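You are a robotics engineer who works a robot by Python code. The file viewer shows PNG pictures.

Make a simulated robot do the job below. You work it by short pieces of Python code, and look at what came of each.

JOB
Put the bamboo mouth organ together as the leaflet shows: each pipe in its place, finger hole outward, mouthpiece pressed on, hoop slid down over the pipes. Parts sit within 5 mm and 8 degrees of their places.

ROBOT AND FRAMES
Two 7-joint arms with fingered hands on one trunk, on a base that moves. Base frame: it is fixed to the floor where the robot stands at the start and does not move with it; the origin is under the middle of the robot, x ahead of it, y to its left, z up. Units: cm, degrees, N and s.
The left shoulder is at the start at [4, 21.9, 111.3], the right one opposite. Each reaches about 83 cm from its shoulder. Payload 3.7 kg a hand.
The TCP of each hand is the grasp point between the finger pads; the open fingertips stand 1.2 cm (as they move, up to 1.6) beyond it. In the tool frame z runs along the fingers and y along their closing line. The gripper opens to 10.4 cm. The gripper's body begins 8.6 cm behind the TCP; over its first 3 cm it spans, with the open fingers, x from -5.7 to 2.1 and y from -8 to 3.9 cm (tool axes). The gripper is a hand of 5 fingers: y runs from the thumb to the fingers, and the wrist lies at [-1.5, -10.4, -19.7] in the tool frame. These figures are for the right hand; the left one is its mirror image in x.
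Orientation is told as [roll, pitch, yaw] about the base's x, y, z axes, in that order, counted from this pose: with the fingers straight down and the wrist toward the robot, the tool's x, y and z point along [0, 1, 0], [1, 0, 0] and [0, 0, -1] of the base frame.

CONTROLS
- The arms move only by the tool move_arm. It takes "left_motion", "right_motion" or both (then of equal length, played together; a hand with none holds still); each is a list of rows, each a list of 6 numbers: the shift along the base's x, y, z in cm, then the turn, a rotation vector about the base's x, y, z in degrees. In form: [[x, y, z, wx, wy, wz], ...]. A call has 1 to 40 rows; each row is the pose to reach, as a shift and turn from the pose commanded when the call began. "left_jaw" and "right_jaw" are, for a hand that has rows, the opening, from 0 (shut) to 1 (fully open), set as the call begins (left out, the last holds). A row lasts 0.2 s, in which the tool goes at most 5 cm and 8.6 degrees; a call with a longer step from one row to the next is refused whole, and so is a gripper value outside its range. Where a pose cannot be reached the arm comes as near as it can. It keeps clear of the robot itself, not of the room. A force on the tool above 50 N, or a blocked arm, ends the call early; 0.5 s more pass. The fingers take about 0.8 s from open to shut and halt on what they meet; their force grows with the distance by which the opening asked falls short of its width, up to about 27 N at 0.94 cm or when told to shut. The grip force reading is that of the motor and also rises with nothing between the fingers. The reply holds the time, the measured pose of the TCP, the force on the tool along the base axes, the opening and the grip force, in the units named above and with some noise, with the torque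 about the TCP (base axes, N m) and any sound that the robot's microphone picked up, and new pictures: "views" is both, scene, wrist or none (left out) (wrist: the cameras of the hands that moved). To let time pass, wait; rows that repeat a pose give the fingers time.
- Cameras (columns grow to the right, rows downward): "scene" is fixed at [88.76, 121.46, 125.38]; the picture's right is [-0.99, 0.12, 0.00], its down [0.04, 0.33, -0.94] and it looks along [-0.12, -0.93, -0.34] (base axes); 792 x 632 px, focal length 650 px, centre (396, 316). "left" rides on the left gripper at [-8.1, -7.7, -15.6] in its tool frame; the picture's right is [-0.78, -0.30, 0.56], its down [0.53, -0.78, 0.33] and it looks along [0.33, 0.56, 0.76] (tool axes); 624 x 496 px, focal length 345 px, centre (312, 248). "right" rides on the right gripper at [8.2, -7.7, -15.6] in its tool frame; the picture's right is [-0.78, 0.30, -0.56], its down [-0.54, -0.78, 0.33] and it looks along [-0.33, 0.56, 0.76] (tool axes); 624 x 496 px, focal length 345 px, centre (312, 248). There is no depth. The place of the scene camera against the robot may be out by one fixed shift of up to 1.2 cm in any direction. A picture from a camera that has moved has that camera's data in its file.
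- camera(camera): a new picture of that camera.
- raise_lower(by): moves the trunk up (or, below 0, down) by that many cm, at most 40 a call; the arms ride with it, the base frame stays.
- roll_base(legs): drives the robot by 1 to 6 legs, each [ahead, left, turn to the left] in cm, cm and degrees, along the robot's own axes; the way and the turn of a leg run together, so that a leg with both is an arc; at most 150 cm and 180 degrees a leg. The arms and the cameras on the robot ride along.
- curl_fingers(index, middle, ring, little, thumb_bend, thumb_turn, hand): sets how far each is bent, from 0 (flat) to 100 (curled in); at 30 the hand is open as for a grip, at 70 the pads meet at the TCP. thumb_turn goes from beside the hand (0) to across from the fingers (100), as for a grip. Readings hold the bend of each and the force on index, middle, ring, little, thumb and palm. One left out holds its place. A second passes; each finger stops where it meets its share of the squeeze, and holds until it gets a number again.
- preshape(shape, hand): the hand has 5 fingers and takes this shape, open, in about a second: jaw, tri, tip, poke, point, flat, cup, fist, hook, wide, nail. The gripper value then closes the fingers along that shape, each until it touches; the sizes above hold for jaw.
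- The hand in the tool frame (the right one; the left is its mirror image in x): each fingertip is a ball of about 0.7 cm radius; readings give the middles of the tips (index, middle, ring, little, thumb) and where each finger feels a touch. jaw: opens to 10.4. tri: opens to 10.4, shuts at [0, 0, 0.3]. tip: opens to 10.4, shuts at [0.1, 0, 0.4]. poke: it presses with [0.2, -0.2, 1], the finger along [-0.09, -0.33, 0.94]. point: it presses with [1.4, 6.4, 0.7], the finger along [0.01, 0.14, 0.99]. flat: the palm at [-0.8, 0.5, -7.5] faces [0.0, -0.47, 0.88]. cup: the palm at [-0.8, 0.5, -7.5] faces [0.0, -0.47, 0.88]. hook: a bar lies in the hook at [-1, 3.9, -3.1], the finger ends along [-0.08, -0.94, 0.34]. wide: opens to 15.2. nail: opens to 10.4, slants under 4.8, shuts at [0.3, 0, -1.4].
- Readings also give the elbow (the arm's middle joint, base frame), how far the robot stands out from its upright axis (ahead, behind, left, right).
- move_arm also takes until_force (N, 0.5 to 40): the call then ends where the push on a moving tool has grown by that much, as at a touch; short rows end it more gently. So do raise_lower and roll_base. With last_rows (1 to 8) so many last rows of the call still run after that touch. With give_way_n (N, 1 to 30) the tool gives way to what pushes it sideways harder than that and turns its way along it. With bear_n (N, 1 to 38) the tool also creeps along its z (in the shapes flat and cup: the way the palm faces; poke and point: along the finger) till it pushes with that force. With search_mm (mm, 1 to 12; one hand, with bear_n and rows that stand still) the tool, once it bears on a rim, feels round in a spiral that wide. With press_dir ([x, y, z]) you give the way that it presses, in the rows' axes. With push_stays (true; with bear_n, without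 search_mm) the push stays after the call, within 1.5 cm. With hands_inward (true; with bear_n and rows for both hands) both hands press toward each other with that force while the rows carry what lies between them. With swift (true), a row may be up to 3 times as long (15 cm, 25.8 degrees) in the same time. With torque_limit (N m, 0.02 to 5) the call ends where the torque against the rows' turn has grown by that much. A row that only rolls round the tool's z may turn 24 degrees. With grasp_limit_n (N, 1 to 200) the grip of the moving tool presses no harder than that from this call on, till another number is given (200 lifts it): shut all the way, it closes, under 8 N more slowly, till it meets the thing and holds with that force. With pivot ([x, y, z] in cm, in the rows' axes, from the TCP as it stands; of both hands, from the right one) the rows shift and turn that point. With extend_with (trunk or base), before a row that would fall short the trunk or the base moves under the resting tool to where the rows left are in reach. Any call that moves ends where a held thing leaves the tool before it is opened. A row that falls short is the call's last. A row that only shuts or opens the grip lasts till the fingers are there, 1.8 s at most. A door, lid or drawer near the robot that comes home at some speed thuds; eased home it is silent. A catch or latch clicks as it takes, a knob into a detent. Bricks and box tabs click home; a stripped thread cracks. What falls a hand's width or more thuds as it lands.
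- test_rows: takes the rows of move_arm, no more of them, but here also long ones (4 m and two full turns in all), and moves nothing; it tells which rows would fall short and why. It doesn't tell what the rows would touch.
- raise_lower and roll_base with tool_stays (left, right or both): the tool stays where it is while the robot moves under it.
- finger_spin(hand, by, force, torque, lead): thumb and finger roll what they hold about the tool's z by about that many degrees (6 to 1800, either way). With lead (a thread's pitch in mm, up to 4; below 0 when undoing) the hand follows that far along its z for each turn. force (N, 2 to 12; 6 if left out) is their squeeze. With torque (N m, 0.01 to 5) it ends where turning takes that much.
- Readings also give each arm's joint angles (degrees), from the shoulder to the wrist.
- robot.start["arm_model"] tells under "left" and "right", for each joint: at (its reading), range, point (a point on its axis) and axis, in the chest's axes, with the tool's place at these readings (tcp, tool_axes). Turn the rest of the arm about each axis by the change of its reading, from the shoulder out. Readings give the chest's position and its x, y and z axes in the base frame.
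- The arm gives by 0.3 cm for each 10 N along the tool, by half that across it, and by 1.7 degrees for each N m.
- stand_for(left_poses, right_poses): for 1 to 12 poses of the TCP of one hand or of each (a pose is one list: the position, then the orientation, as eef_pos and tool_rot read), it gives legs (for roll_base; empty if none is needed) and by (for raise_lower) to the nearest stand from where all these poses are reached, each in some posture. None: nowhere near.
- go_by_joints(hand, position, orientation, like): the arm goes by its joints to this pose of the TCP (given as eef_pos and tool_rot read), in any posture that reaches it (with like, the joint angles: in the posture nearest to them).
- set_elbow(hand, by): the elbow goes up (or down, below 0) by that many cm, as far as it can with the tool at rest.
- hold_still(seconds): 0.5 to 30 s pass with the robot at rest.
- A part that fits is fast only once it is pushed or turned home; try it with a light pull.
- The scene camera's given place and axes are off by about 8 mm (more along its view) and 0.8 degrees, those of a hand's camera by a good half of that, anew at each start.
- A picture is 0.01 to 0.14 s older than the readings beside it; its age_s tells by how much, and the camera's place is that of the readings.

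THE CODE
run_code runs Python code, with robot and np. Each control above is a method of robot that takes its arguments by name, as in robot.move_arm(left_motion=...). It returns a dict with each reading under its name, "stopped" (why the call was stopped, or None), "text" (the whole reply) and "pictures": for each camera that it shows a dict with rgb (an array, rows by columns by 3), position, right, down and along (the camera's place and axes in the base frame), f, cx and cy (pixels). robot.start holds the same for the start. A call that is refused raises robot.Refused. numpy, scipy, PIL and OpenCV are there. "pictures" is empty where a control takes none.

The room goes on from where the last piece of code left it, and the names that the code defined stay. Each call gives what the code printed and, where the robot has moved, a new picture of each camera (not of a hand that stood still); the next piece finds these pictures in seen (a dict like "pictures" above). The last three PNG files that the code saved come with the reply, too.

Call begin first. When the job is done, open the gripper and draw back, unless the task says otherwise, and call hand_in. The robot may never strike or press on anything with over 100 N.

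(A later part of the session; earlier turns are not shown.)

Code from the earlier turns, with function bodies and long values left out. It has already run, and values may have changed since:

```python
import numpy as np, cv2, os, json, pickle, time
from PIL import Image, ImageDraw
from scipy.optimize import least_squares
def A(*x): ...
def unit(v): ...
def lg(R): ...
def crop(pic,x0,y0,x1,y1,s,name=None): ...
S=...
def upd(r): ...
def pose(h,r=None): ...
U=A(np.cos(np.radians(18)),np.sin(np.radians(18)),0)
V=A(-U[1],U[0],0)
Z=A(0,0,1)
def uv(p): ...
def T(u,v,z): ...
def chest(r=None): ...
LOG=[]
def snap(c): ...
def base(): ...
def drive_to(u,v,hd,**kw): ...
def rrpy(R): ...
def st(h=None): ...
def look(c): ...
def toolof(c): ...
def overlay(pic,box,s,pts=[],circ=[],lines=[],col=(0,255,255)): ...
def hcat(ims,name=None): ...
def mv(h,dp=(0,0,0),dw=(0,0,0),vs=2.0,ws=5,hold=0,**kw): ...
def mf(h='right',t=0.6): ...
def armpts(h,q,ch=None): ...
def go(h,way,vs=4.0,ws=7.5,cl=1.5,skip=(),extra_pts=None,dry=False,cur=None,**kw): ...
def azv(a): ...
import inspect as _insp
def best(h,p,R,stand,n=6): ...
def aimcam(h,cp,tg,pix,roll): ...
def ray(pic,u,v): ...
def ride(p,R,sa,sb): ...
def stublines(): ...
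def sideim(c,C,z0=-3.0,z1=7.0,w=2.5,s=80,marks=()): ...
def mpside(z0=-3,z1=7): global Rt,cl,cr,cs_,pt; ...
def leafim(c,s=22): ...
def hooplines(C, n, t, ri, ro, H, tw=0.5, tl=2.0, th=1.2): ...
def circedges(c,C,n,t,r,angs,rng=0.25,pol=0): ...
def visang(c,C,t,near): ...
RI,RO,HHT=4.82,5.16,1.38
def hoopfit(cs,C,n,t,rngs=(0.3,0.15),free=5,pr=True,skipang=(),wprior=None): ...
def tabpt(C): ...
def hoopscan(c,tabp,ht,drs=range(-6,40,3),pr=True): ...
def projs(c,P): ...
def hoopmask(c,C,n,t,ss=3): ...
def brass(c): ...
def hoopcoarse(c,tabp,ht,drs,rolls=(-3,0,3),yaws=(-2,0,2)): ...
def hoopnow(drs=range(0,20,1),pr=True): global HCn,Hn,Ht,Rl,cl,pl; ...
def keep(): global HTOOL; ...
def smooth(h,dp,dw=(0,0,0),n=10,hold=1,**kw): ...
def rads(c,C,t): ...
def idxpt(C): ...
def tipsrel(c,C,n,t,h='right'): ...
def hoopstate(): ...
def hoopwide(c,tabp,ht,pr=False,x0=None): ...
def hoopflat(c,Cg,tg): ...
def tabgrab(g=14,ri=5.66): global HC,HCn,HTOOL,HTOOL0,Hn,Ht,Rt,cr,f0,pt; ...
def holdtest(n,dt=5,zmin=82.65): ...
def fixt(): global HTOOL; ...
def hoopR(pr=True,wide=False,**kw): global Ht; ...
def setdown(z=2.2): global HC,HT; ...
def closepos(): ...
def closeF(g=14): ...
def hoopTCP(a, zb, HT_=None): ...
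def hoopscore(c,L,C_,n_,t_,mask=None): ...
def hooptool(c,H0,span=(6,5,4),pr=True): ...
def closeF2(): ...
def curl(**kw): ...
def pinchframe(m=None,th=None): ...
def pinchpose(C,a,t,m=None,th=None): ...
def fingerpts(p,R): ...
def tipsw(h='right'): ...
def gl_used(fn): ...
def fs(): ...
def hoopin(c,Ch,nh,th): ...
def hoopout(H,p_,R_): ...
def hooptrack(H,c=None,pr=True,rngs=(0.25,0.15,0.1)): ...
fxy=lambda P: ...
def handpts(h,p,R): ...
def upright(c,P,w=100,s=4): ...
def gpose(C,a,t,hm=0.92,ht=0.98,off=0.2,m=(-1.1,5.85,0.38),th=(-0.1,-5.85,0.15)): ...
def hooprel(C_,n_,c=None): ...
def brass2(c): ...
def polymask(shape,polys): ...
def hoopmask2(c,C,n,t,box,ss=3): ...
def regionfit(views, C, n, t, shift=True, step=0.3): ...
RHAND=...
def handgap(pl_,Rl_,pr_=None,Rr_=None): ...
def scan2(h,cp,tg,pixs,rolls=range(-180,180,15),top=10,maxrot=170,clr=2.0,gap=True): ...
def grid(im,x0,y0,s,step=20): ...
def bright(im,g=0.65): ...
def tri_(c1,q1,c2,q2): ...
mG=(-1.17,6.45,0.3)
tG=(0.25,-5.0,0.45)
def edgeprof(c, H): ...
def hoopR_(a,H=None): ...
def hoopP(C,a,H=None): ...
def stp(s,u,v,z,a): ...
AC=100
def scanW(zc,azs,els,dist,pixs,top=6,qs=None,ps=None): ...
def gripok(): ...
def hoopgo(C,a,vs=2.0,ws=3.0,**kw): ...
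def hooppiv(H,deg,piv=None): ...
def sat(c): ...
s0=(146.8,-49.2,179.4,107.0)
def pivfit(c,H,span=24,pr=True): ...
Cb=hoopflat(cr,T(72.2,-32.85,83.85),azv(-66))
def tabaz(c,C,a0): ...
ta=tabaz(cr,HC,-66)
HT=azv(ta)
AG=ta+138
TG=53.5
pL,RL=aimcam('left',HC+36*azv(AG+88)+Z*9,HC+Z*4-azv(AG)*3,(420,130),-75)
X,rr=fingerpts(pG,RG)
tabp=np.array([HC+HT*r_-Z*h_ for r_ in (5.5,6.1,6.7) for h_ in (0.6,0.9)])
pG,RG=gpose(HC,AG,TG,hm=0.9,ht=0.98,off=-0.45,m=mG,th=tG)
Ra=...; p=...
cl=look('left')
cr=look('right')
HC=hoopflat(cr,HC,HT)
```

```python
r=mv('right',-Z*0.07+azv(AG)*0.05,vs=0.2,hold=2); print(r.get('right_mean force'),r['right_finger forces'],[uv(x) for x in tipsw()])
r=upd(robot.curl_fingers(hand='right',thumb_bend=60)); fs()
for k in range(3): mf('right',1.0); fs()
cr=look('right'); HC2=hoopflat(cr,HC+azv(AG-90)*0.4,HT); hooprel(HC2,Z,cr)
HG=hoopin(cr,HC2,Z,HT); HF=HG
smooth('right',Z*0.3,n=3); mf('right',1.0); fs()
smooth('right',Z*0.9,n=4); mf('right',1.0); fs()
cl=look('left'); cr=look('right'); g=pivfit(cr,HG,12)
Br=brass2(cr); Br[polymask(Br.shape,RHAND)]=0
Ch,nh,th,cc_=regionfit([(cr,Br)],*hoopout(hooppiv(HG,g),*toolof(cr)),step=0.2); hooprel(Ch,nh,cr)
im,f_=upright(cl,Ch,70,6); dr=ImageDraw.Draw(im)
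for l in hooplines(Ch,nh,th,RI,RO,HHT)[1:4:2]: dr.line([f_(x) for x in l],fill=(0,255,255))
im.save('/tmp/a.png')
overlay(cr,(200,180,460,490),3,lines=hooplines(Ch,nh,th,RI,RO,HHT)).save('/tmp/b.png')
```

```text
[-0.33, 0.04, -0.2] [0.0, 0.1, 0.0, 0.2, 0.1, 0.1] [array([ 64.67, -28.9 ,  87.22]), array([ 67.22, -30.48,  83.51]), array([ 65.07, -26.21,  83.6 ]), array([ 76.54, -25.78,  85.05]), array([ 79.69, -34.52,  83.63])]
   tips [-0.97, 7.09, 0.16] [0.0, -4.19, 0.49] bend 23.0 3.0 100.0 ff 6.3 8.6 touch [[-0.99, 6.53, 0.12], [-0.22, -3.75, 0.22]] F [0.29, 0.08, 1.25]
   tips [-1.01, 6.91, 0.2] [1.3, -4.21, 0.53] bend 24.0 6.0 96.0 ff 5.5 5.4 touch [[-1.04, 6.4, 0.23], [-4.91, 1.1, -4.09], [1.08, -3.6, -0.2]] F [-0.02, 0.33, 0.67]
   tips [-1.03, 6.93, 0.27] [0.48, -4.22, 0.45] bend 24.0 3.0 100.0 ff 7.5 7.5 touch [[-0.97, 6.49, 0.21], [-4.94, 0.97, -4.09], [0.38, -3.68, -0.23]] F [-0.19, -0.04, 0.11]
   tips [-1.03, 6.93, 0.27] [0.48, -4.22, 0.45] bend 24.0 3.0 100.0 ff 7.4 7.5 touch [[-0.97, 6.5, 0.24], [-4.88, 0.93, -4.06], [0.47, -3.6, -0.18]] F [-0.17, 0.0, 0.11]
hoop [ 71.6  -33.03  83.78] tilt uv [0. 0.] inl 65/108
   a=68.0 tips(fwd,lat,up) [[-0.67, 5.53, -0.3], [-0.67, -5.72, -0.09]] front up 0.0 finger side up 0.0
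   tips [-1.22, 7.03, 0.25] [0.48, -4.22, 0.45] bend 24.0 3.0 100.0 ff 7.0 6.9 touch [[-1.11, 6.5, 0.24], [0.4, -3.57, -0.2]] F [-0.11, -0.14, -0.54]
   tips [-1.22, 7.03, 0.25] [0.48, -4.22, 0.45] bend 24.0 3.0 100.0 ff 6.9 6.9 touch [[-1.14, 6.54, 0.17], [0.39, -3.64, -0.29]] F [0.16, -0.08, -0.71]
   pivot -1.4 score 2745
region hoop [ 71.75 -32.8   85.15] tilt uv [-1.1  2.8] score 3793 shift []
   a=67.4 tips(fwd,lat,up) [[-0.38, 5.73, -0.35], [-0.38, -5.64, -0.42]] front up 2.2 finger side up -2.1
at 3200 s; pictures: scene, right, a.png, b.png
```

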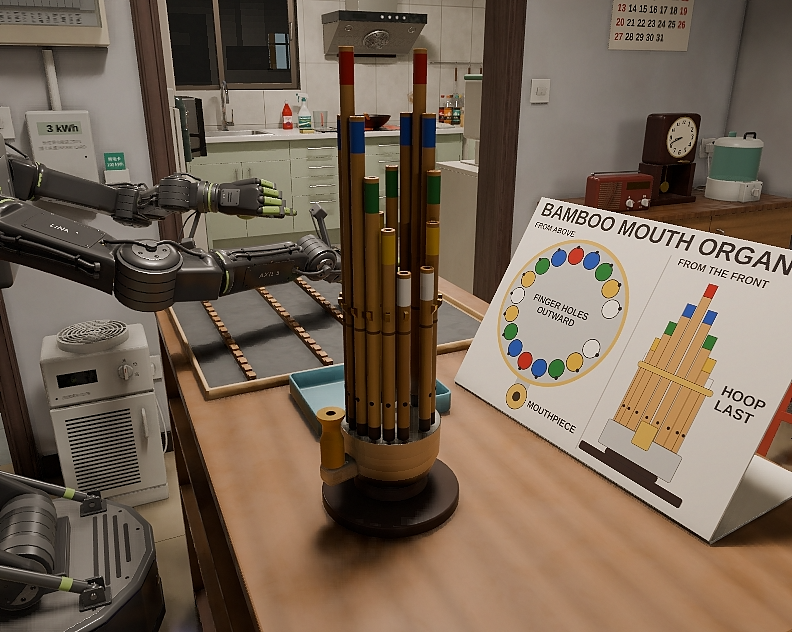

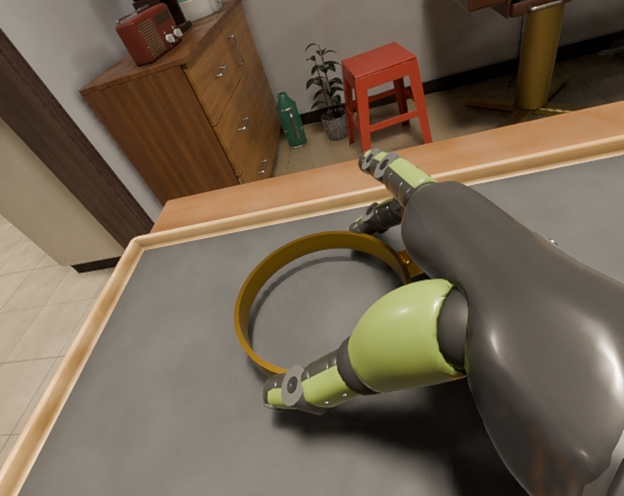

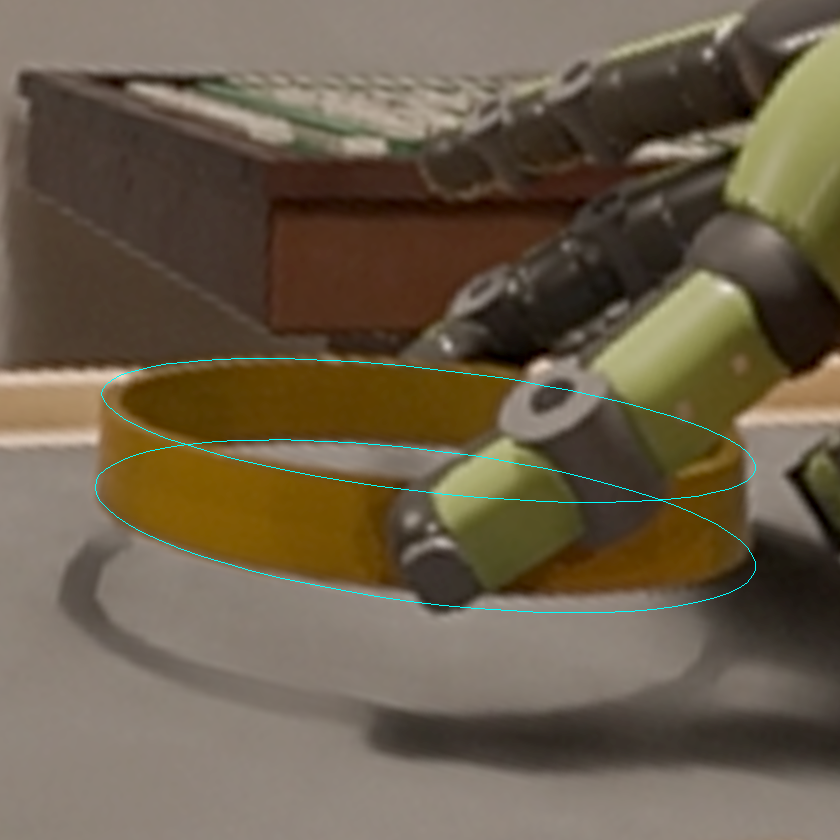

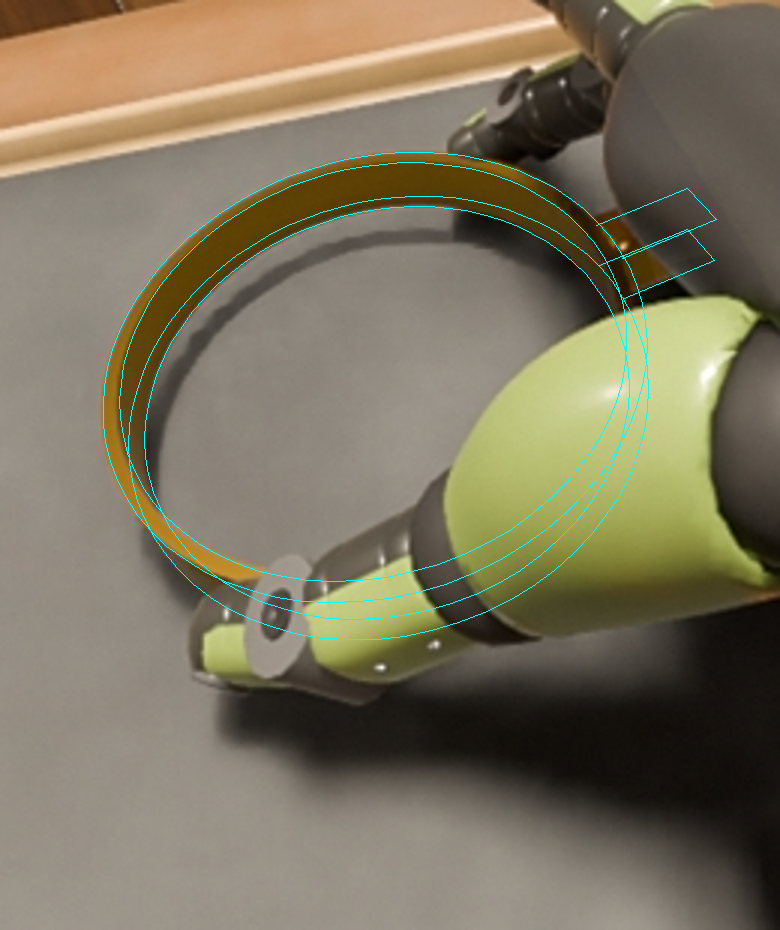

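```python
HG=hoopin(cr,Ch,nh,th); print(HG, edgeprof(cr,HG))
def edgeprof(c,H,angs=(80,100,120,140,160,180)):
    C_,n_,t_=hoopout(H,*toolof(c)); b=np.cross(n_,t_); out=[]
    im=c['rgb'].astype(np.float32); Bs=(im[...,0]-im[...,2])/(im[...,0]+8)
    for a in angs:
        aa=np.radians(a+np.linspace(-5,5,9)); D_=np.cos(aa)[:,None]*t_+np.sin(aa)[:,None]*b; rr=np.arange(RO-0.35,RO+0.5,0.01)
        q=projs(c,C_+rr[None,:,None]*D_[:,None,:])-0.5; v_=cv2.remap(Bs,q[...,0].astype(np.float32),q[...,1].astype(np.float32),cv2.INTER_LINEAR).mean(0)
        lv=(v_[:10].mean()+v_[-10:].mean())/2; out.append(round(float(rr[0]+0.01*(v_>lv).sum()-RO),2))
    return out
print(edgeprof(cr,HG)); pivfit(cr,HG,6)
smooth('right',Z*1.0,n=4)
for k in range(2):
    smooth('right',U*3+V*4,Z*-25,n=12); smooth('right',-U*3-V*4,Z*25,n=12); mf('right',0.5); fs(); cr=look('right'); print(edgeprof(cr,HG)); pivfit(cr,HG,6)
for k in range(2):
    mf('right',10); fs(); cr=look('right'); print(edgeprof(cr,HG)); pivfit(cr,HG,6)
cl=look('left')
```

```text
(array([0.17, 1.44, 0.41]), array([ 0.77,  0.11, -0.62]), array([-0.55,  0.6 , -0.58])) [0.12, -0.02, -0.05, -0.08, -0.09, -0.07]
[-0.06, -0.08, -0.08, -0.05, 0.0, 0.04]
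   pivot -0.4 score 2952
   tips [-1.22, 7.03, 0.25] [0.48, -4.22, 0.45] bend 24.0 3.0 100.0 ff 6.7 6.8 touch [[-1.05, 6.44, 0.22], [0.31, -3.64, -0.19]] F [-0.24, -0.24, -0.5]
[-0.07, -0.08, -0.07, -0.03, 0.02, 0.06]
   pivot 0.0 score 2864
   tips [-1.29, 6.95, 0.2] [0.48, -4.22, 0.45] bend 24.0 3.0 100.0 ff 6.6 6.6 touch [[-1.07, 6.49, 0.2], [0.4, -3.57, -0.14]] F [0.31, -0.04, -0.35]
[-0.09, -0.09, -0.07, -0.02, 0.03, 0.08]
   pivot 0.2 score 2831
   tips [-1.29, 6.95, 0.2] [0.48, -4.22, 0.45] bend 24.0 3.0 100.0 ff 6.6 6.6 touch [[-1.1, 6.41, 0.17], [0.34, -3.56, -0.22]] F [0.0, -0.02, -0.72]
[-0.1, -0.09, -0.07, -0.02, 0.03, 0.08]
   pivot 0.2 score 2840
   tips [-1.29, 6.95, 0.2] [0.48, -4.22, 0.45] bend 24.0 3.0 100.0 ff 6.6 6.6 touch [[-1.12, 6.52, 0.22], [0.4, -3.65, -0.2]] F [0.02, 0.03, -0.71]
[-0.1, -0.09, -0.06, -0.02, 0.03, 0.08]
   pivot 0.2 score 2844
at 3234 s; pictures: scene, right
```

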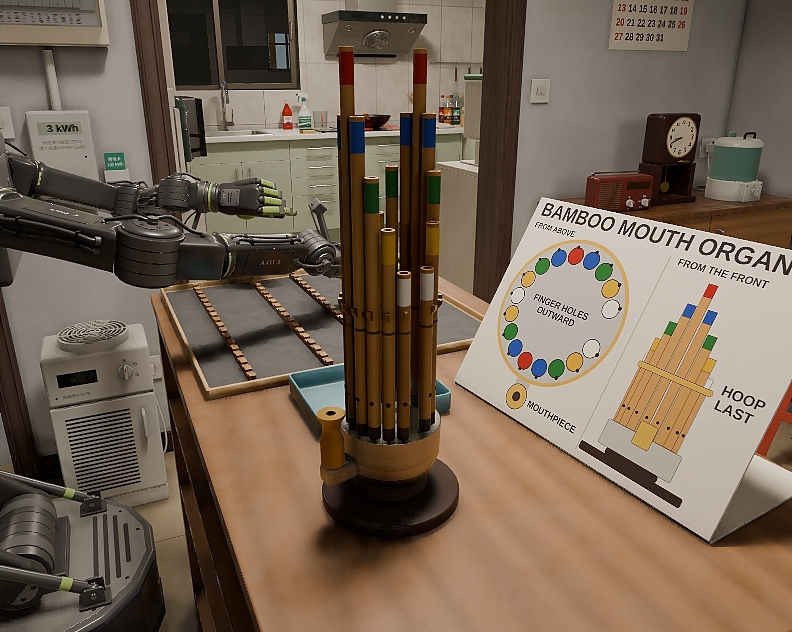

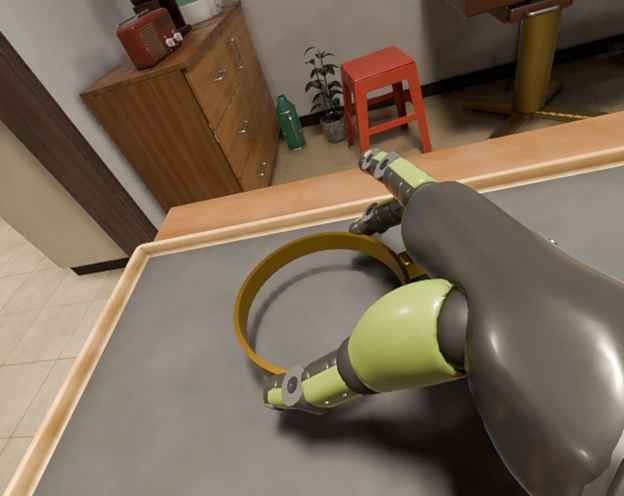

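```python
def siledges(c,C,n,t,rng=4.0,step=4,chan=None,mask=None):
    # silhouette edges of the hoop: returns (r,h,pixel) where brass meets something else
    b=np.cross(n,t); im=c['rgb'].astype(np.float32); Bs=chan if chan is not None else np.clip(1-(im[...,2]+2)/(im[...,0]+4),0,1)
    M=hoopmask(c,C,n,t,2).astype(np.float32); out=[]; G_=im[...,1]/(im[...,0]+1)
    sm=lambda I,q:cv2.remap(I,(q[None,:,0]-0.5).astype(np.float32),(q[None,:,1]-0.5).astype(np.float32),cv2.INTER_LINEAR)[0]
    for r_,h_ in ((RO,0),(RI,0),(RO,-HHT),(RI,-HHT)):
        for a in range(14,347,step):
            P_=lambda a_:C+h_*n+r_*(np.cos(np.radians(a_))*t+np.sin(np.radians(a_))*b); q=projs(c,np.array([P_(a),P_(a-1),P_(a+1)])); tg=unit(q[2]-q[1]); nn=A(-tg[1],tg[0])
            m0,m1=sm(M,np.array([q[0]-1.5*nn,q[0]+1.5*nn]))
            if abs(m0-m1)<0.9: continue
            if m1>m0: nn=-nn
            if mask is not None and mask[int(q[0][1]),int(q[0][0])]: continue
            ss=np.arange(-rng-2,rng+2.01,0.1); pts=q[0]+ss[:,None]*nn
            if pts.min()<2 or pts[:,0].max()>im.shape[1]-2 or pts[:,1].max()>im.shape[0]-2: continue
            pr=np.mean([sm(Bs,pts+tg*k) for k in (-1,0,1)],0); L=np.mean([np.stack([sm(np.sqrt(im[...,j]+5),pts+tg*k) for j in range(3)],1) for k in (-1,0,1)],0)
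            g=-np.gradient(cv2.GaussianBlur(pr[None],(0,0),8)[0])*10; g[:15]=0; g[-15:]=0; k=int(np.argmax(g))
            if g[k]<0.07 or pr[max(k-22,0)]<0.66 or sm(G_,pts[[max(k-20,0)]])[0]>0.88: continue
            gl=np.linalg.norm(np.gradient(cv2.GaussianBlur(L,(1,0),sigmaX=0.01,sigmaY=5),axis=0),axis=1); lo=max(k-12,1); k2=lo+int(np.argmax(gl[lo:k+13]))
            out.append((r_,h_,pts[k2],nn,a))
    return out
def silfit(cams,C,n,t,rngs=(4,2.5,1.5),shift=True,masks=None,pr=True,extra=None):
    sh=np.zeros((len(cams),2)); cc=list(cams)
    for rng in rngs:
        E=[siledges(c,C,n,t,rng,mask=(masks[k] if masks else None)) for k,c in enumerate(cc)]; b=np.cross(n,t)
        def mk(x):
            n2=unit(n+0.2*(x[3]*t+x[4]*b)); t2=unit(t-n2*(t@n2))
            c2=[cc[0]]+[dict(c,position=c['position']+c['right']*x[5+2*k]+c['down']*x[6+2*k]) if shift else c for k,c in enumerate(cc[1:])]
            return C+x[0]*t+x[1]*b+x[2]*n,n2,t2,c2
        def f(x):
            C2,n2,t2,c2=mk(x); b2=np.cross(n2,t2); res=[]
            for c,e in zip(c2,E):
                if not e: continue
                r_=np.array([o[0] for o in e]); h_=np.array([o[1] for o in e]); a=np.radians([o[4] for o in e]); Q=np.array([o[2] for o in e]); NN=np.array([o[3] for o in e])
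                res.append(((projs(c,C2+h_[:,None]*n2+r_[:,None]*(np.cos(a)[:,None]*t2+np.sin(a)[:,None]*b2))-Q)*NN).sum(1)/0.4)
            return np.concatenate(res+[x[5:]/0.3])
        so=least_squares(f,np.zeros(5+(2*(len(cc)-1) if shift else 0)),loss='cauchy'); C,n,t,cc=mk(so.x)
    if pr: print('sil hoop',uv(C),'tilt uv',(uv(n)[:2]*57.3).round(1),'n',[len(e) for e in E],'inl %d'%(abs(so.fun)<1.5).sum(),'shift',[uv(c['position']-c0['position']) for c,c0 in zip(cc[1:],cams[1:])])
    return C,n,t,cc,E
RHAND=[[(258,430),(258,385),(278,364),(330,350),(344,336),(365,303),(410,278),(424,276),(400,235),(400,190),(624,190),(624,496),(258,496)]]
MR=polymask(cr['rgb'].shape,RHAND)
Ch,nh,th,cc_,E_=silfit([cr,cl],*hoopout(HG,*toolof(cr)),rngs=(5,3,2,1.5),masks=[MR,None]); hooprel(Ch,nh,cr)
def showfit2(c,C,n,t,E=(),w=70,s=6,pts=(),circ=(),which=(0,1,2,3)):
    im,f_=upright(c,C,w,s); dr=ImageDraw.Draw(im); L=hooplines(C,n,t,RI,RO,HHT)
    for k in which:
        for x in L[k][::1]: x_,y_=f_(x); dr.ellipse([x_-0.8,y_-0.8,x_+0.8,y_+0.8],fill=(0,255,255))
    for e in E: o_,d_=ray(c,*e[2]); x_,y_=f_(o_+20*d_); dr.ellipse([x_-1.5,y_-1.5,x_+1.5,y_+1.5],fill=(255,0,255))
    for P_ in pts: x_,y_=f_(P_); dr.line([(x_-4,y_),(x_+4,y_)],fill=(0,255,0)); dr.line([(x_,y_-4),(x_,y_+4)],fill=(0,255,0))
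    for P_,r_ in circ:
        for a in np.linspace(0,6.283,24): x_,y_=f_(P_+r_*(np.cos(a)*U+np.sin(a)*V)); dr.ellipse([x_-0.8,y_-0.8,x_+0.8,y_+0.8],fill=(0,255,0))
    return im
showfit2(cc_[1],Ch,nh,th,E_[1]).save('/tmp/a.png'); showfit2(cc_[0],Ch,nh,th,E_[0],110,4).save('/tmp/b.png')
```

```text
sil hoop [ 71.45 -33.05  85.82] tilt uv [-2.1  1.6] n [94, 87] inl 145 shift [array([-0.15, -0.37, -0.25])]
   a=66.8 tips(fwd,lat,up) [[-0.77, 5.47, -0.09], [-0.77, -5.84, -0.26]] front up 0.6 finger side up -2.5
at 3234 s; pictures: a.png, b.png
```

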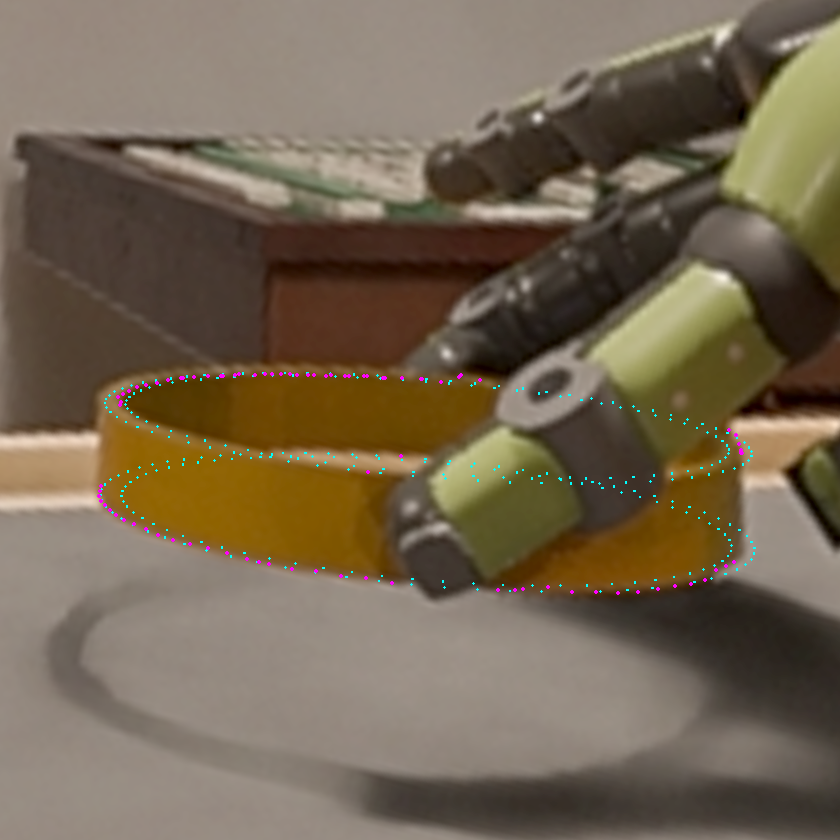

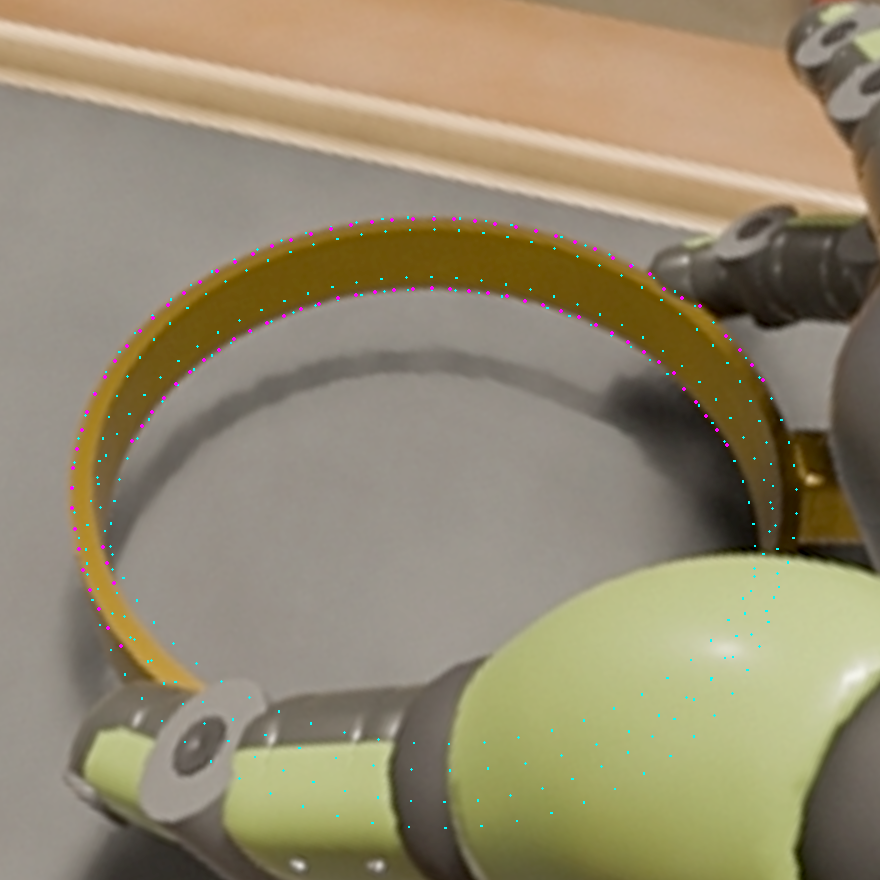

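```python
HG=((HG[0]+hoopin(cr,Ch,nh,th)[0])/2,*hoopin(cr,Ch,nh,th)[1:]); print(HG)
Cw=T(96,-36,91.5); prw,Rrw=hoopP(Cw,AC)
o=scan2('left',Cw+26*azv(100)+Z*7,Cw,[(420,130),(312,110),(470,248),(480,120)],top=6,gap=False)
```

```text
(array([0.17, 1.55, 0.62]), array([ 0.79,  0.13, -0.6 ]), array([-0.55,  0.6 , -0.59]))
(50, 38, 9.2, (470, 248), -150, array([ 89., -46.,  97.]), array([ 19., -51., -97.]), 78, 0)
(49, 38, 9.4, (312, 110), -120, array([ 87., -47.,  95.]), array([  51.,   -2., -113.]), 50, 0)
(47, 38, 3.5, (312, 110), -150, array([ 88., -49.,  90.]), array([  25.,  -15., -101.]), 61, 0)
(47, 38, 6.4, (312, 110), -135, array([ 88., -48.,  93.]), array([  39.,   -9., -107.]), 54, 0)
(43, 33, 14.1, (480, 120), -75, array([ 93., -45., 106.]), array([  86.,   -1., -131.]), 60, 0)
(41, 38, 3.1, (480, 120), -165, array([ 87., -50.,  90.]), array([ -0., -37., -67.]), 74, 0)
at 3234 s; pictures: none, as the robot has not moved
```

```python
pL,RL=aimcam('left',Cw+29*azv(100)+Z*7.5,Cw,(312,110),-120); print(handgap(pL,RL,prw,Rrw),handgap(pL,RL))
go('left',[(pL,RL)])
hoopgo(T(73,-33,90),68,vs=2.0,ws=3)
hoopgo(Cw,AC,vs=2.5,ws=4); mf('right',0.5); fs()
cr=look('right'); cl=look('left'); pivfit(cr,HG,8)
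Ch,nh,th=hoopout(HG,*toolof(cr))
showfit2(cl,Ch,nh,th,(),100,5,circ=[(tipsw()[1],0.1),(tipsw()[4],0.1)],which=(1,3)).save('/tmp/a.png'); showfit2(cr,Ch,nh,th,(),110,4,which=(0,1,2)).save('/tmp/b.png')
```

```text
10.147799469654263 17.756916210259877
hoop at [ 73.06 -32.87  90.05] q [ 84  38 -95  65  91 -14  57] elb [117.  -9. 105.]
   tips [-1.09, 6.89, 0.24] [0.48, -4.22, 0.45] bend 24.0 3.0 100.0 ff 6.6 6.6 touch [[-1.1, 6.46, 0.25], [0.4, -3.7, -0.17]] F [0.02, 0.03, -0.71]
hoop at [ 96.15 -36.05  91.55] q [ 69  64 -75 104 121 -30  14] elb [129.   1. 102.]
   tips [-1.09, 6.89, 0.24] [0.48, -4.22, 0.45] bend 24.0 3.0 100.0 ff 6.8 6.7 touch [[-1.07, 6.49, 0.14], [0.38, -3.62, -0.23]] F [0.02, 0.03, -0.71]
   tips [-1.09, 6.89, 0.24] [0.48, -4.22, 0.45] bend 24.0 3.0 100.0 ff 6.6 6.9 touch [[-1.07, 6.49, 0.22], [0.39, -3.63, -0.19]] F [-0.16, 0.21, -0.7]
   pivot 1.6 score 2877
at 3241 s; pictures: scene, right, left, a.png, b.png
```

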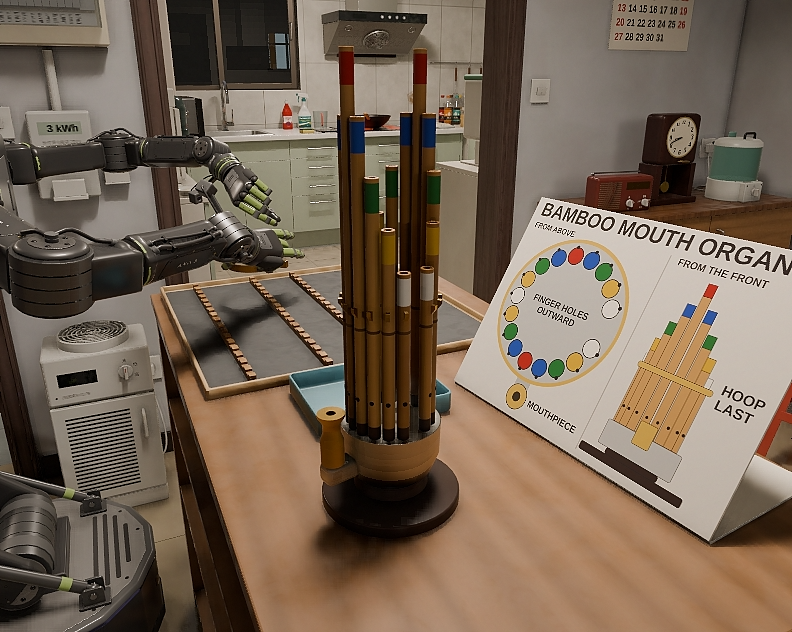

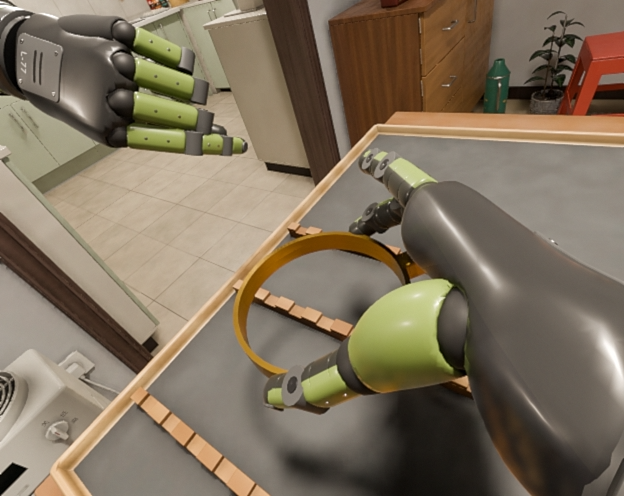

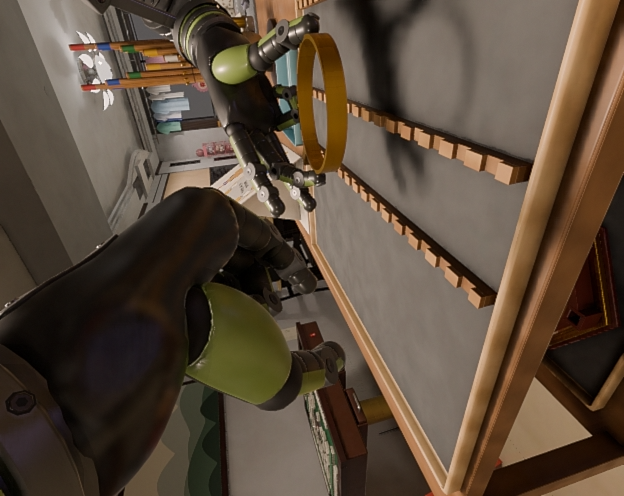

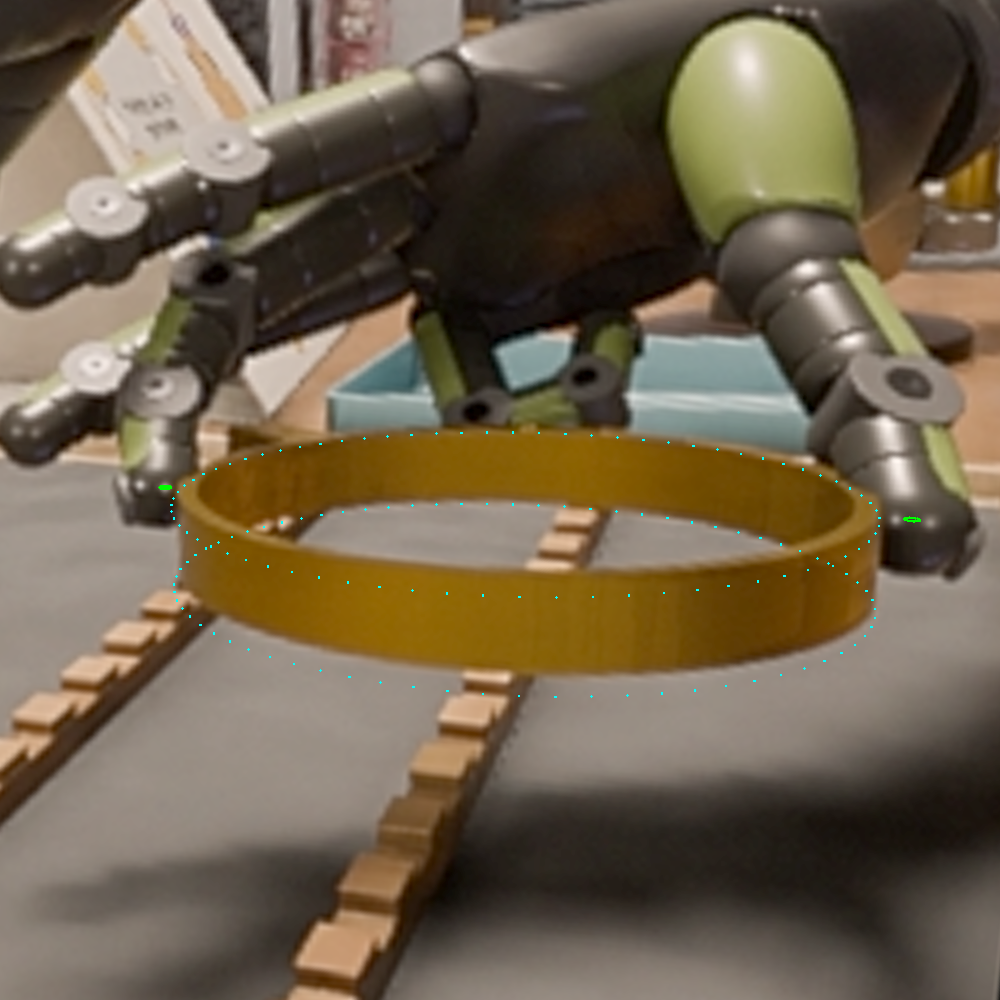

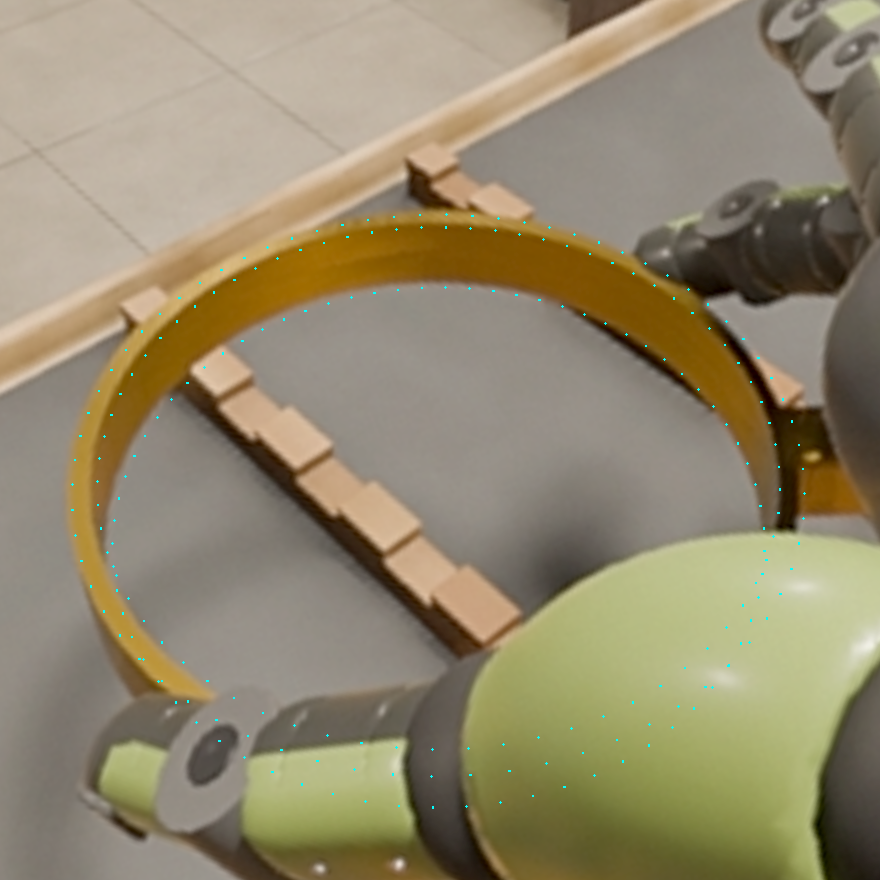

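```python
print(type(LOG),len(LOG),type(LOG[-1]))
def getpics(name,n=400):
    out=[]
    for e in LOG[-n:]:
        r_=e if isinstance(e,dict) else None
        if r_ and r_.get('pictures') and name in r_['pictures']: out.append((r_.get('t',r_.get('time')),r_['pictures'][name]))
    return out
P_=getpics('right'); print([t_ for t_,_ in P_][-16:])
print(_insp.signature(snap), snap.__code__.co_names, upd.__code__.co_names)
```

```text
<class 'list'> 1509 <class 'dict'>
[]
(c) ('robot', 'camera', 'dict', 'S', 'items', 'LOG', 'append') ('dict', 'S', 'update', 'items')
at 3241 s; pictures: none, as the robot has not moved
```

```python
print([k for k in LOG[-1]])
PR=[e for e in LOG[-40:] if e.get('cam')=='right']
def edgeprof2(c,H,angs=(60,80,100,120,140,160,180,195)):
    C_,n_,t_=hoopout(H,*toolof(c)); b=np.cross(n_,t_); out=[]; L=np.sqrt(c['rgb'].astype(np.float32)+5)
    for r_,h_ in ((RO,0),(RI,-HHT)):
      row=[]
      for a in angs:
        aa=np.radians(a+np.linspace(-5,5,9)); D_=np.cos(aa)[:,None]*t_+np.sin(aa)[:,None]*b; rr=np.arange(r_-0.35,r_+0.35,0.01)
        q=projs(c,C_+h_*n_+rr[None,:,None]*D_[:,None,:])-0.5; v_=cv2.remap(L[...,2],q[...,0].astype(np.float32),q[...,1].astype(np.float32),cv2.INTER_LINEAR).mean(0)
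        g=np.gradient(cv2.GaussianBlur(v_[None],(0,0),3)[0])*(1 if h_==0 else -1); g=np.clip(g-0.5*g.max(),0,None); row.append(float((g*rr).sum()/(g.sum()+1e-9)-r_))
      out.append(row)
    return np.round(out,2)
for c_ in PR[-9:]:
    e=edgeprof2(c_,HG); print(c_.get('t'),uv(toolof(c_)[0]).round(1),e[0],e[1])
def handcrop(c): return bright(crop(c,335,195,415,265,5),0.7)
hcat([handcrop(PR[k]) for k in (-7,-3,-1)],'/tmp/a.png')
```

```text
['position', 'right', 'down', 'along', 'f', 'cx', 'cy', 'age_s', 'rgb', 'cam', 'st', ('raw', (0.5, 0.5, 0))]
None [ 73.7 -32.5  84.6] [ 0.18 -0.21  0.15 -0.22 -0.06 -0.01 -0.28 -0.  ] [ 0.19  0.13  0.09  0.04  0.04  0.07 -0.24  0.03]
None [ 73.7 -32.2  84.1] [ 0.27 -0.06 -0.3  -0.3  -0.29 -0.13  0.13  0.15] [-0.27 -0.14 -0.21 -0.29 -0.24 -0.03  0.23  0.3 ]
None [ 73.6 -32.3  83.9] [0.08 0.1  0.09 0.08 0.05 0.03 0.06 0.05] [0.24 0.24 0.23 0.21 0.18 0.14 0.11 0.06]
None [ 73.7 -32.3  85.2] [-0.01 -0.03 -0.05 -0.06 -0.05 -0.01 -0.01 -0.01] [ 0.16  0.15  0.12  0.09  0.07  0.05 -0.2  -0.  ]
None [ 73.7 -32.5  86.2] [-0.04 -0.05 -0.04 -0.03 -0.03  0.    0.    0.  ] [ 0.13  0.14  0.13  0.12  0.09  0.08  0.07 -0.04]
None [ 73.7 -32.4  86.1] [-0.08 -0.08 -0.06 -0.03 -0.01  0.01  0.02  0.02] [ 0.09  0.11  0.12  0.11  0.11  0.1   0.1  -0.02]
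None [ 73.7 -32.4  86.1] [-0.08 -0.08 -0.05 -0.03 -0.02  0.01  0.02  0.02] [ 0.09  0.11  0.12  0.11  0.11  0.1   0.1  -0.03]
None [ 73.7 -32.4  86.1] [-0.08 -0.08 -0.05 -0.02 -0.02  0.01  0.02  0.02] [ 0.09  0.11  0.12  0.11  0.11  0.1   0.1  -0.03]
None [ 97.5 -34.6  91.6] [-0.16 -0.23 -0.14 -0.22 -0.23 -0.23  0.02  0.02] [0.03 0.16 0.2  0.21 0.2  0.16 0.12 0.05]
at 3241 s; pictures: a.png
```

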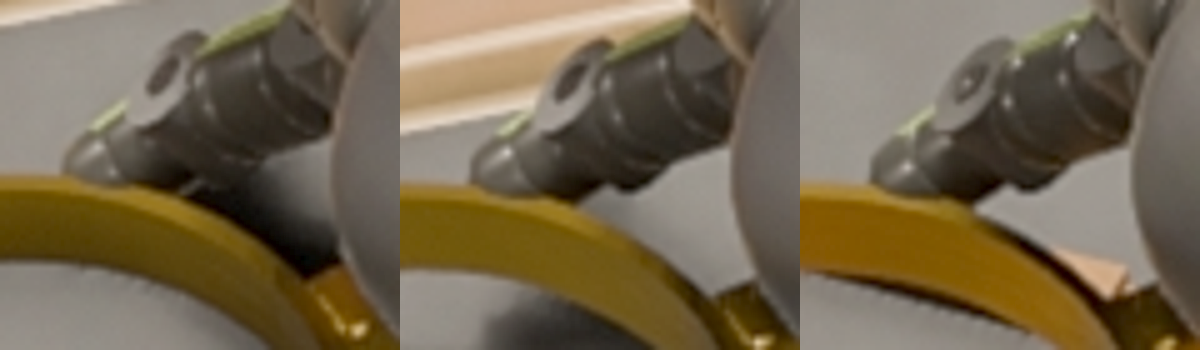

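```python
ql=A(S['last']['left_joint angles']); base(); pl0,Rl0=pose('left'); cz=chest()[0][2]
plW,RlW=ride(pl0,Rl0,(146.8,-49.2,179.4),(146.8,9,180)); plW=plW+Z*(122.8-cz); print(uv(plW),rrpy(RlW))
OW=scanW(128,(100,120),(15,30,42),27,[(420,130),(312,110),(470,248)],qs=ql,ps=(plW,RlW))
for a_ in (100,120):
    for el in (15,30,42):
        for e in [o for o in OW if o[2]==a_ and o[3]==el][:2]: print(e)
```

```text
base uv [146.99 -49.19] head-18 -180.7 chest [146.85 -49.02 107.27] -180.56 out [61.7, 39.3, 46.2, 56.7] trunk [-31.1, 16.0]
[ 87.85   7.21 111.35] [  51.6   -2.4 -111.8]
(38, 38, 100, 15, (420, 130), -120, np.float64(2.5), 7.2, [89.0, 22.0, 135.0], [52.0, -21.0, -113.0], [107, 15, -77, 69, 124, -39, -72])
(35, 35, 100, 15, (420, 130), -140, np.float64(4.2), 7.8, [89.0, 21.0, 131.0], [32.0, -30.0, -100.0], [106, 16, -81, 67, 129, -40, -59])
(30, 30, 100, 30, (420, 130), -180, np.float64(5.4), 9.5, [91.0, 19.0, 128.0], [-6.0, -17.0, -69.0], [113, 11, -91, 56, 134, -56, -25])
(28, 28, 100, 30, (420, 130), -160, np.float64(4.2), 7.8, [89.0, 20.0, 131.0], [12.0, -18.0, -84.0], [114, 5, -87, 48, 131, -59, -44])
(30, 30, 100, 42, (470, 248), 140, np.float64(4.3), 8.8, [94.0, 21.0, 130.0], [-36.0, -9.0, -31.0], [122, 15, -103, 71, 134, -41, 26])
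(28, 28, 100, 42, (420, 130), 160, np.float64(5.3), 10.1, [94.0, 18.0, 129.0], [-16.0, -2.0, -57.0], [119, 5, -97, 48, 136, -70, -7])
(45, 45, 120, 15, (312, 110), -160, np.float64(3.7), 10.7, [96.0, 18.0, 124.0], [11.0, -19.0, -73.0], [121, 22, -101, 91, 112, -34, -5])
(44, 44, 120, 15, (312, 110), -180, np.float64(3.3), 11.4, [99.0, 19.0, 122.0], [-9.0, -21.0, -60.0], [118, 24, -103, 95, 119, -29, 6])
(41, 41, 120, 30, (420, 130), -180, np.float64(5.5), 11.6, [97.0, 18.0, 127.0], [-10.0, -16.0, -45.0], [128, 21, -106, 89, 115, -37, 25])
(41, 41, 120, 30, (420, 130), -160, np.float64(4.5), 10.8, [94.0, 18.0, 130.0], [8.0, -18.0, -61.0], [127, 18, -101, 82, 113, -41, 5])
(38, 38, 120, 42, (420, 130), 160, np.float64(5.4), 12.2, [99.0, 18.0, 129.0], [-17.0, -1.0, -36.0], [131, 16, -105, 80, 126, -53, 32])
(38, 38, 120, 42, (470, 248), -180, np.float64(3.2), 8.5, [94.0, 21.0, 133.0], [-16.0, -22.0, -38.0], [131, 15, -106, 80, 117, -33, 31])
at 3241 s; pictures: none, as the robot has not moved
```

```python
r=upd(robot.raise_lower(by=15.0)); fs(); base()
assert gripok()
hoopgo(T(96,-37,133.5),AC,vs=3.0); assert gripok()
cr=look('right'); pivfit(cr,HG,8); st()
q=A(S['last']['right_joint angles']); X,rr=armpts('right',q); print(np.array([uv(x) for x in X]).round())
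X,rr=fingerpts(*pose('right')); print('lowest hand point',(X[:,2]-rr).min())
```

```text
tips [-1.09, 6.89, 0.24] [0.48, -4.22, 0.45] bend 24.0 3.0 100.0 ff 6.7 6.8 touch [[-1.22, 6.5, 0.22], [0.29, -3.56, -0.31]] F [-0.16, 0.21, -0.7]
base uv [146.99 -49.19] head-18 -180.7 chest [146.76 -48.99 122.59] -180.56 out [61.8, 29.5, 46.2, 56.7] trunk [-46.1, 1.0]
hoop at [ 95.98 -36.95 133.76] q [102  55 -67  93 119 -58  41] elb [125.  -2. 128.]
   tips [-1.09, 6.89, 0.24] [0.48, -4.22, 0.45] bend 24.0 3.0 100.0 ff 6.7 6.7 touch [[-1.08, 6.54, 0.19], [0.39, -3.57, -0.24]] F [-0.16, 0.21, -0.7]
   pivot 1.7 score 2942
left uv [ 87.69 -50.51 110.69] rpy [  51.6   -2.3 -112.4] F [1.4 0.5 0.4] op 3.29 q [ 90  38 -89  91 114 -32 -89] elb [116. -88. 124.]
right uv [ 97.33 -35.96 133.8 ] rpy [52.5 -7.4 15.5] F [ 1.1  1.  -0.3] op 12.62 q [102  55 -67  93 119 -58  41] elb [125.  -2. 128.]
[[124.  -2. 128.]
 [121.  -4. 130.]
 [118.  -7. 133.]
 [114.  -9. 135.]
 [111. -12. 138.]
 [108. -14. 141.]
 [104. -17. 143.]
 [136. -17. 125.]
 [130.  -9. 126.]]
lowest hand point 132.20927783561592
at 3247 s; pictures: scene, right, left
```

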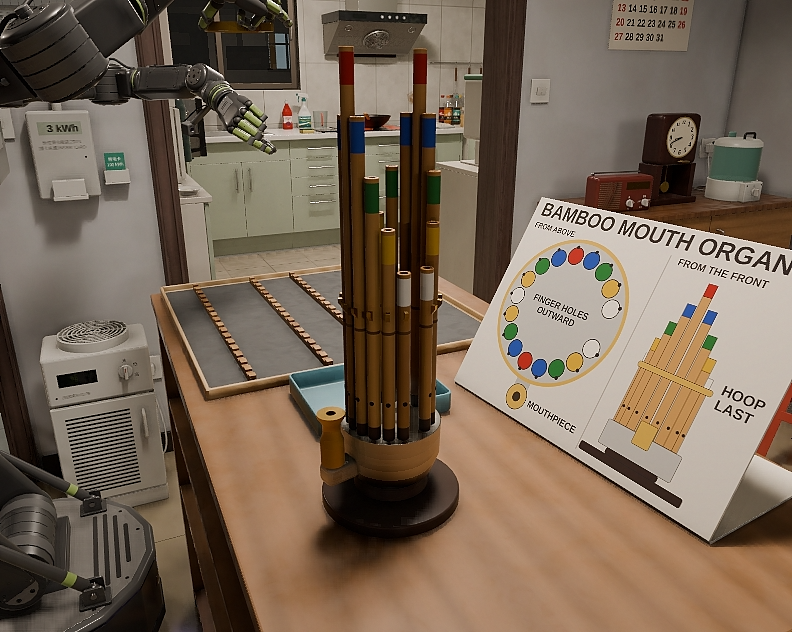

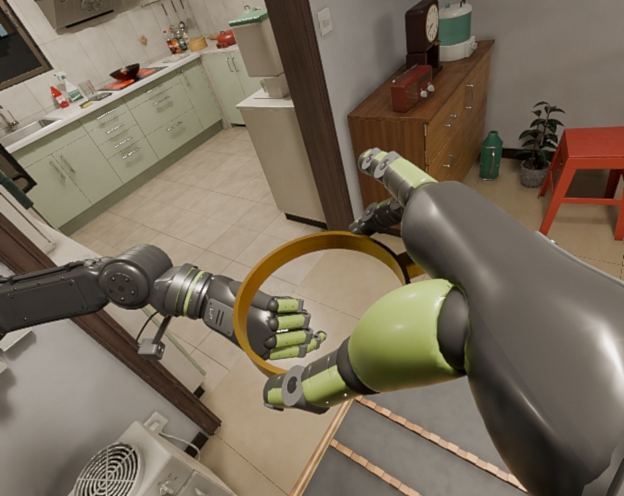

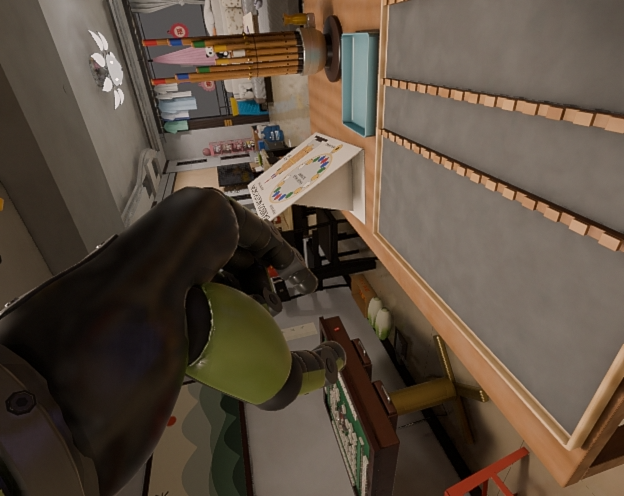

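```python
r=drive_to(146.8,9,179.3); fs(); st()
cr=look('right'); pivfit(cr,HG,8); print(uv(hoopout(HG,*pose('right'))[0]))
```

```text
base uv [146.58   8.83] head-18 -180.5 chest [146.45   9.23 123.11] -180.54 out [61.7, 29.0, 46.0, 54.6] trunk [-46.8, 0.3]
   tips [-1.09, 6.89, 0.24] [0.48, -4.22, 0.45] bend 24.0 3.0 100.0 ff 6.6 6.7 touch [[-1.14, 6.49, 0.23], [0.41, -3.61, -0.22]] F [-0.16, 0.21, -0.7]
left uv [ 87.44   7.62 110.75] rpy [  51.5   -2.3 -112.4] F [ 0.2 -0.1 -0.3] op 3.29 q [ 90  38 -89  91 114 -32 -89] elb [116. -31. 123.]
right uv [ 97.05  22.04 133.64] rpy [52.5 -7.4 15.5] F [-0.1  0.5 -1.1] op 12.62 q [102  55 -67  93 119 -58  42] elb [124.  56. 128.]
   pivot -0.8 score 713
[ 95.7   21.05 133.6 ]
at 3250 s; pictures: scene, right, left
```

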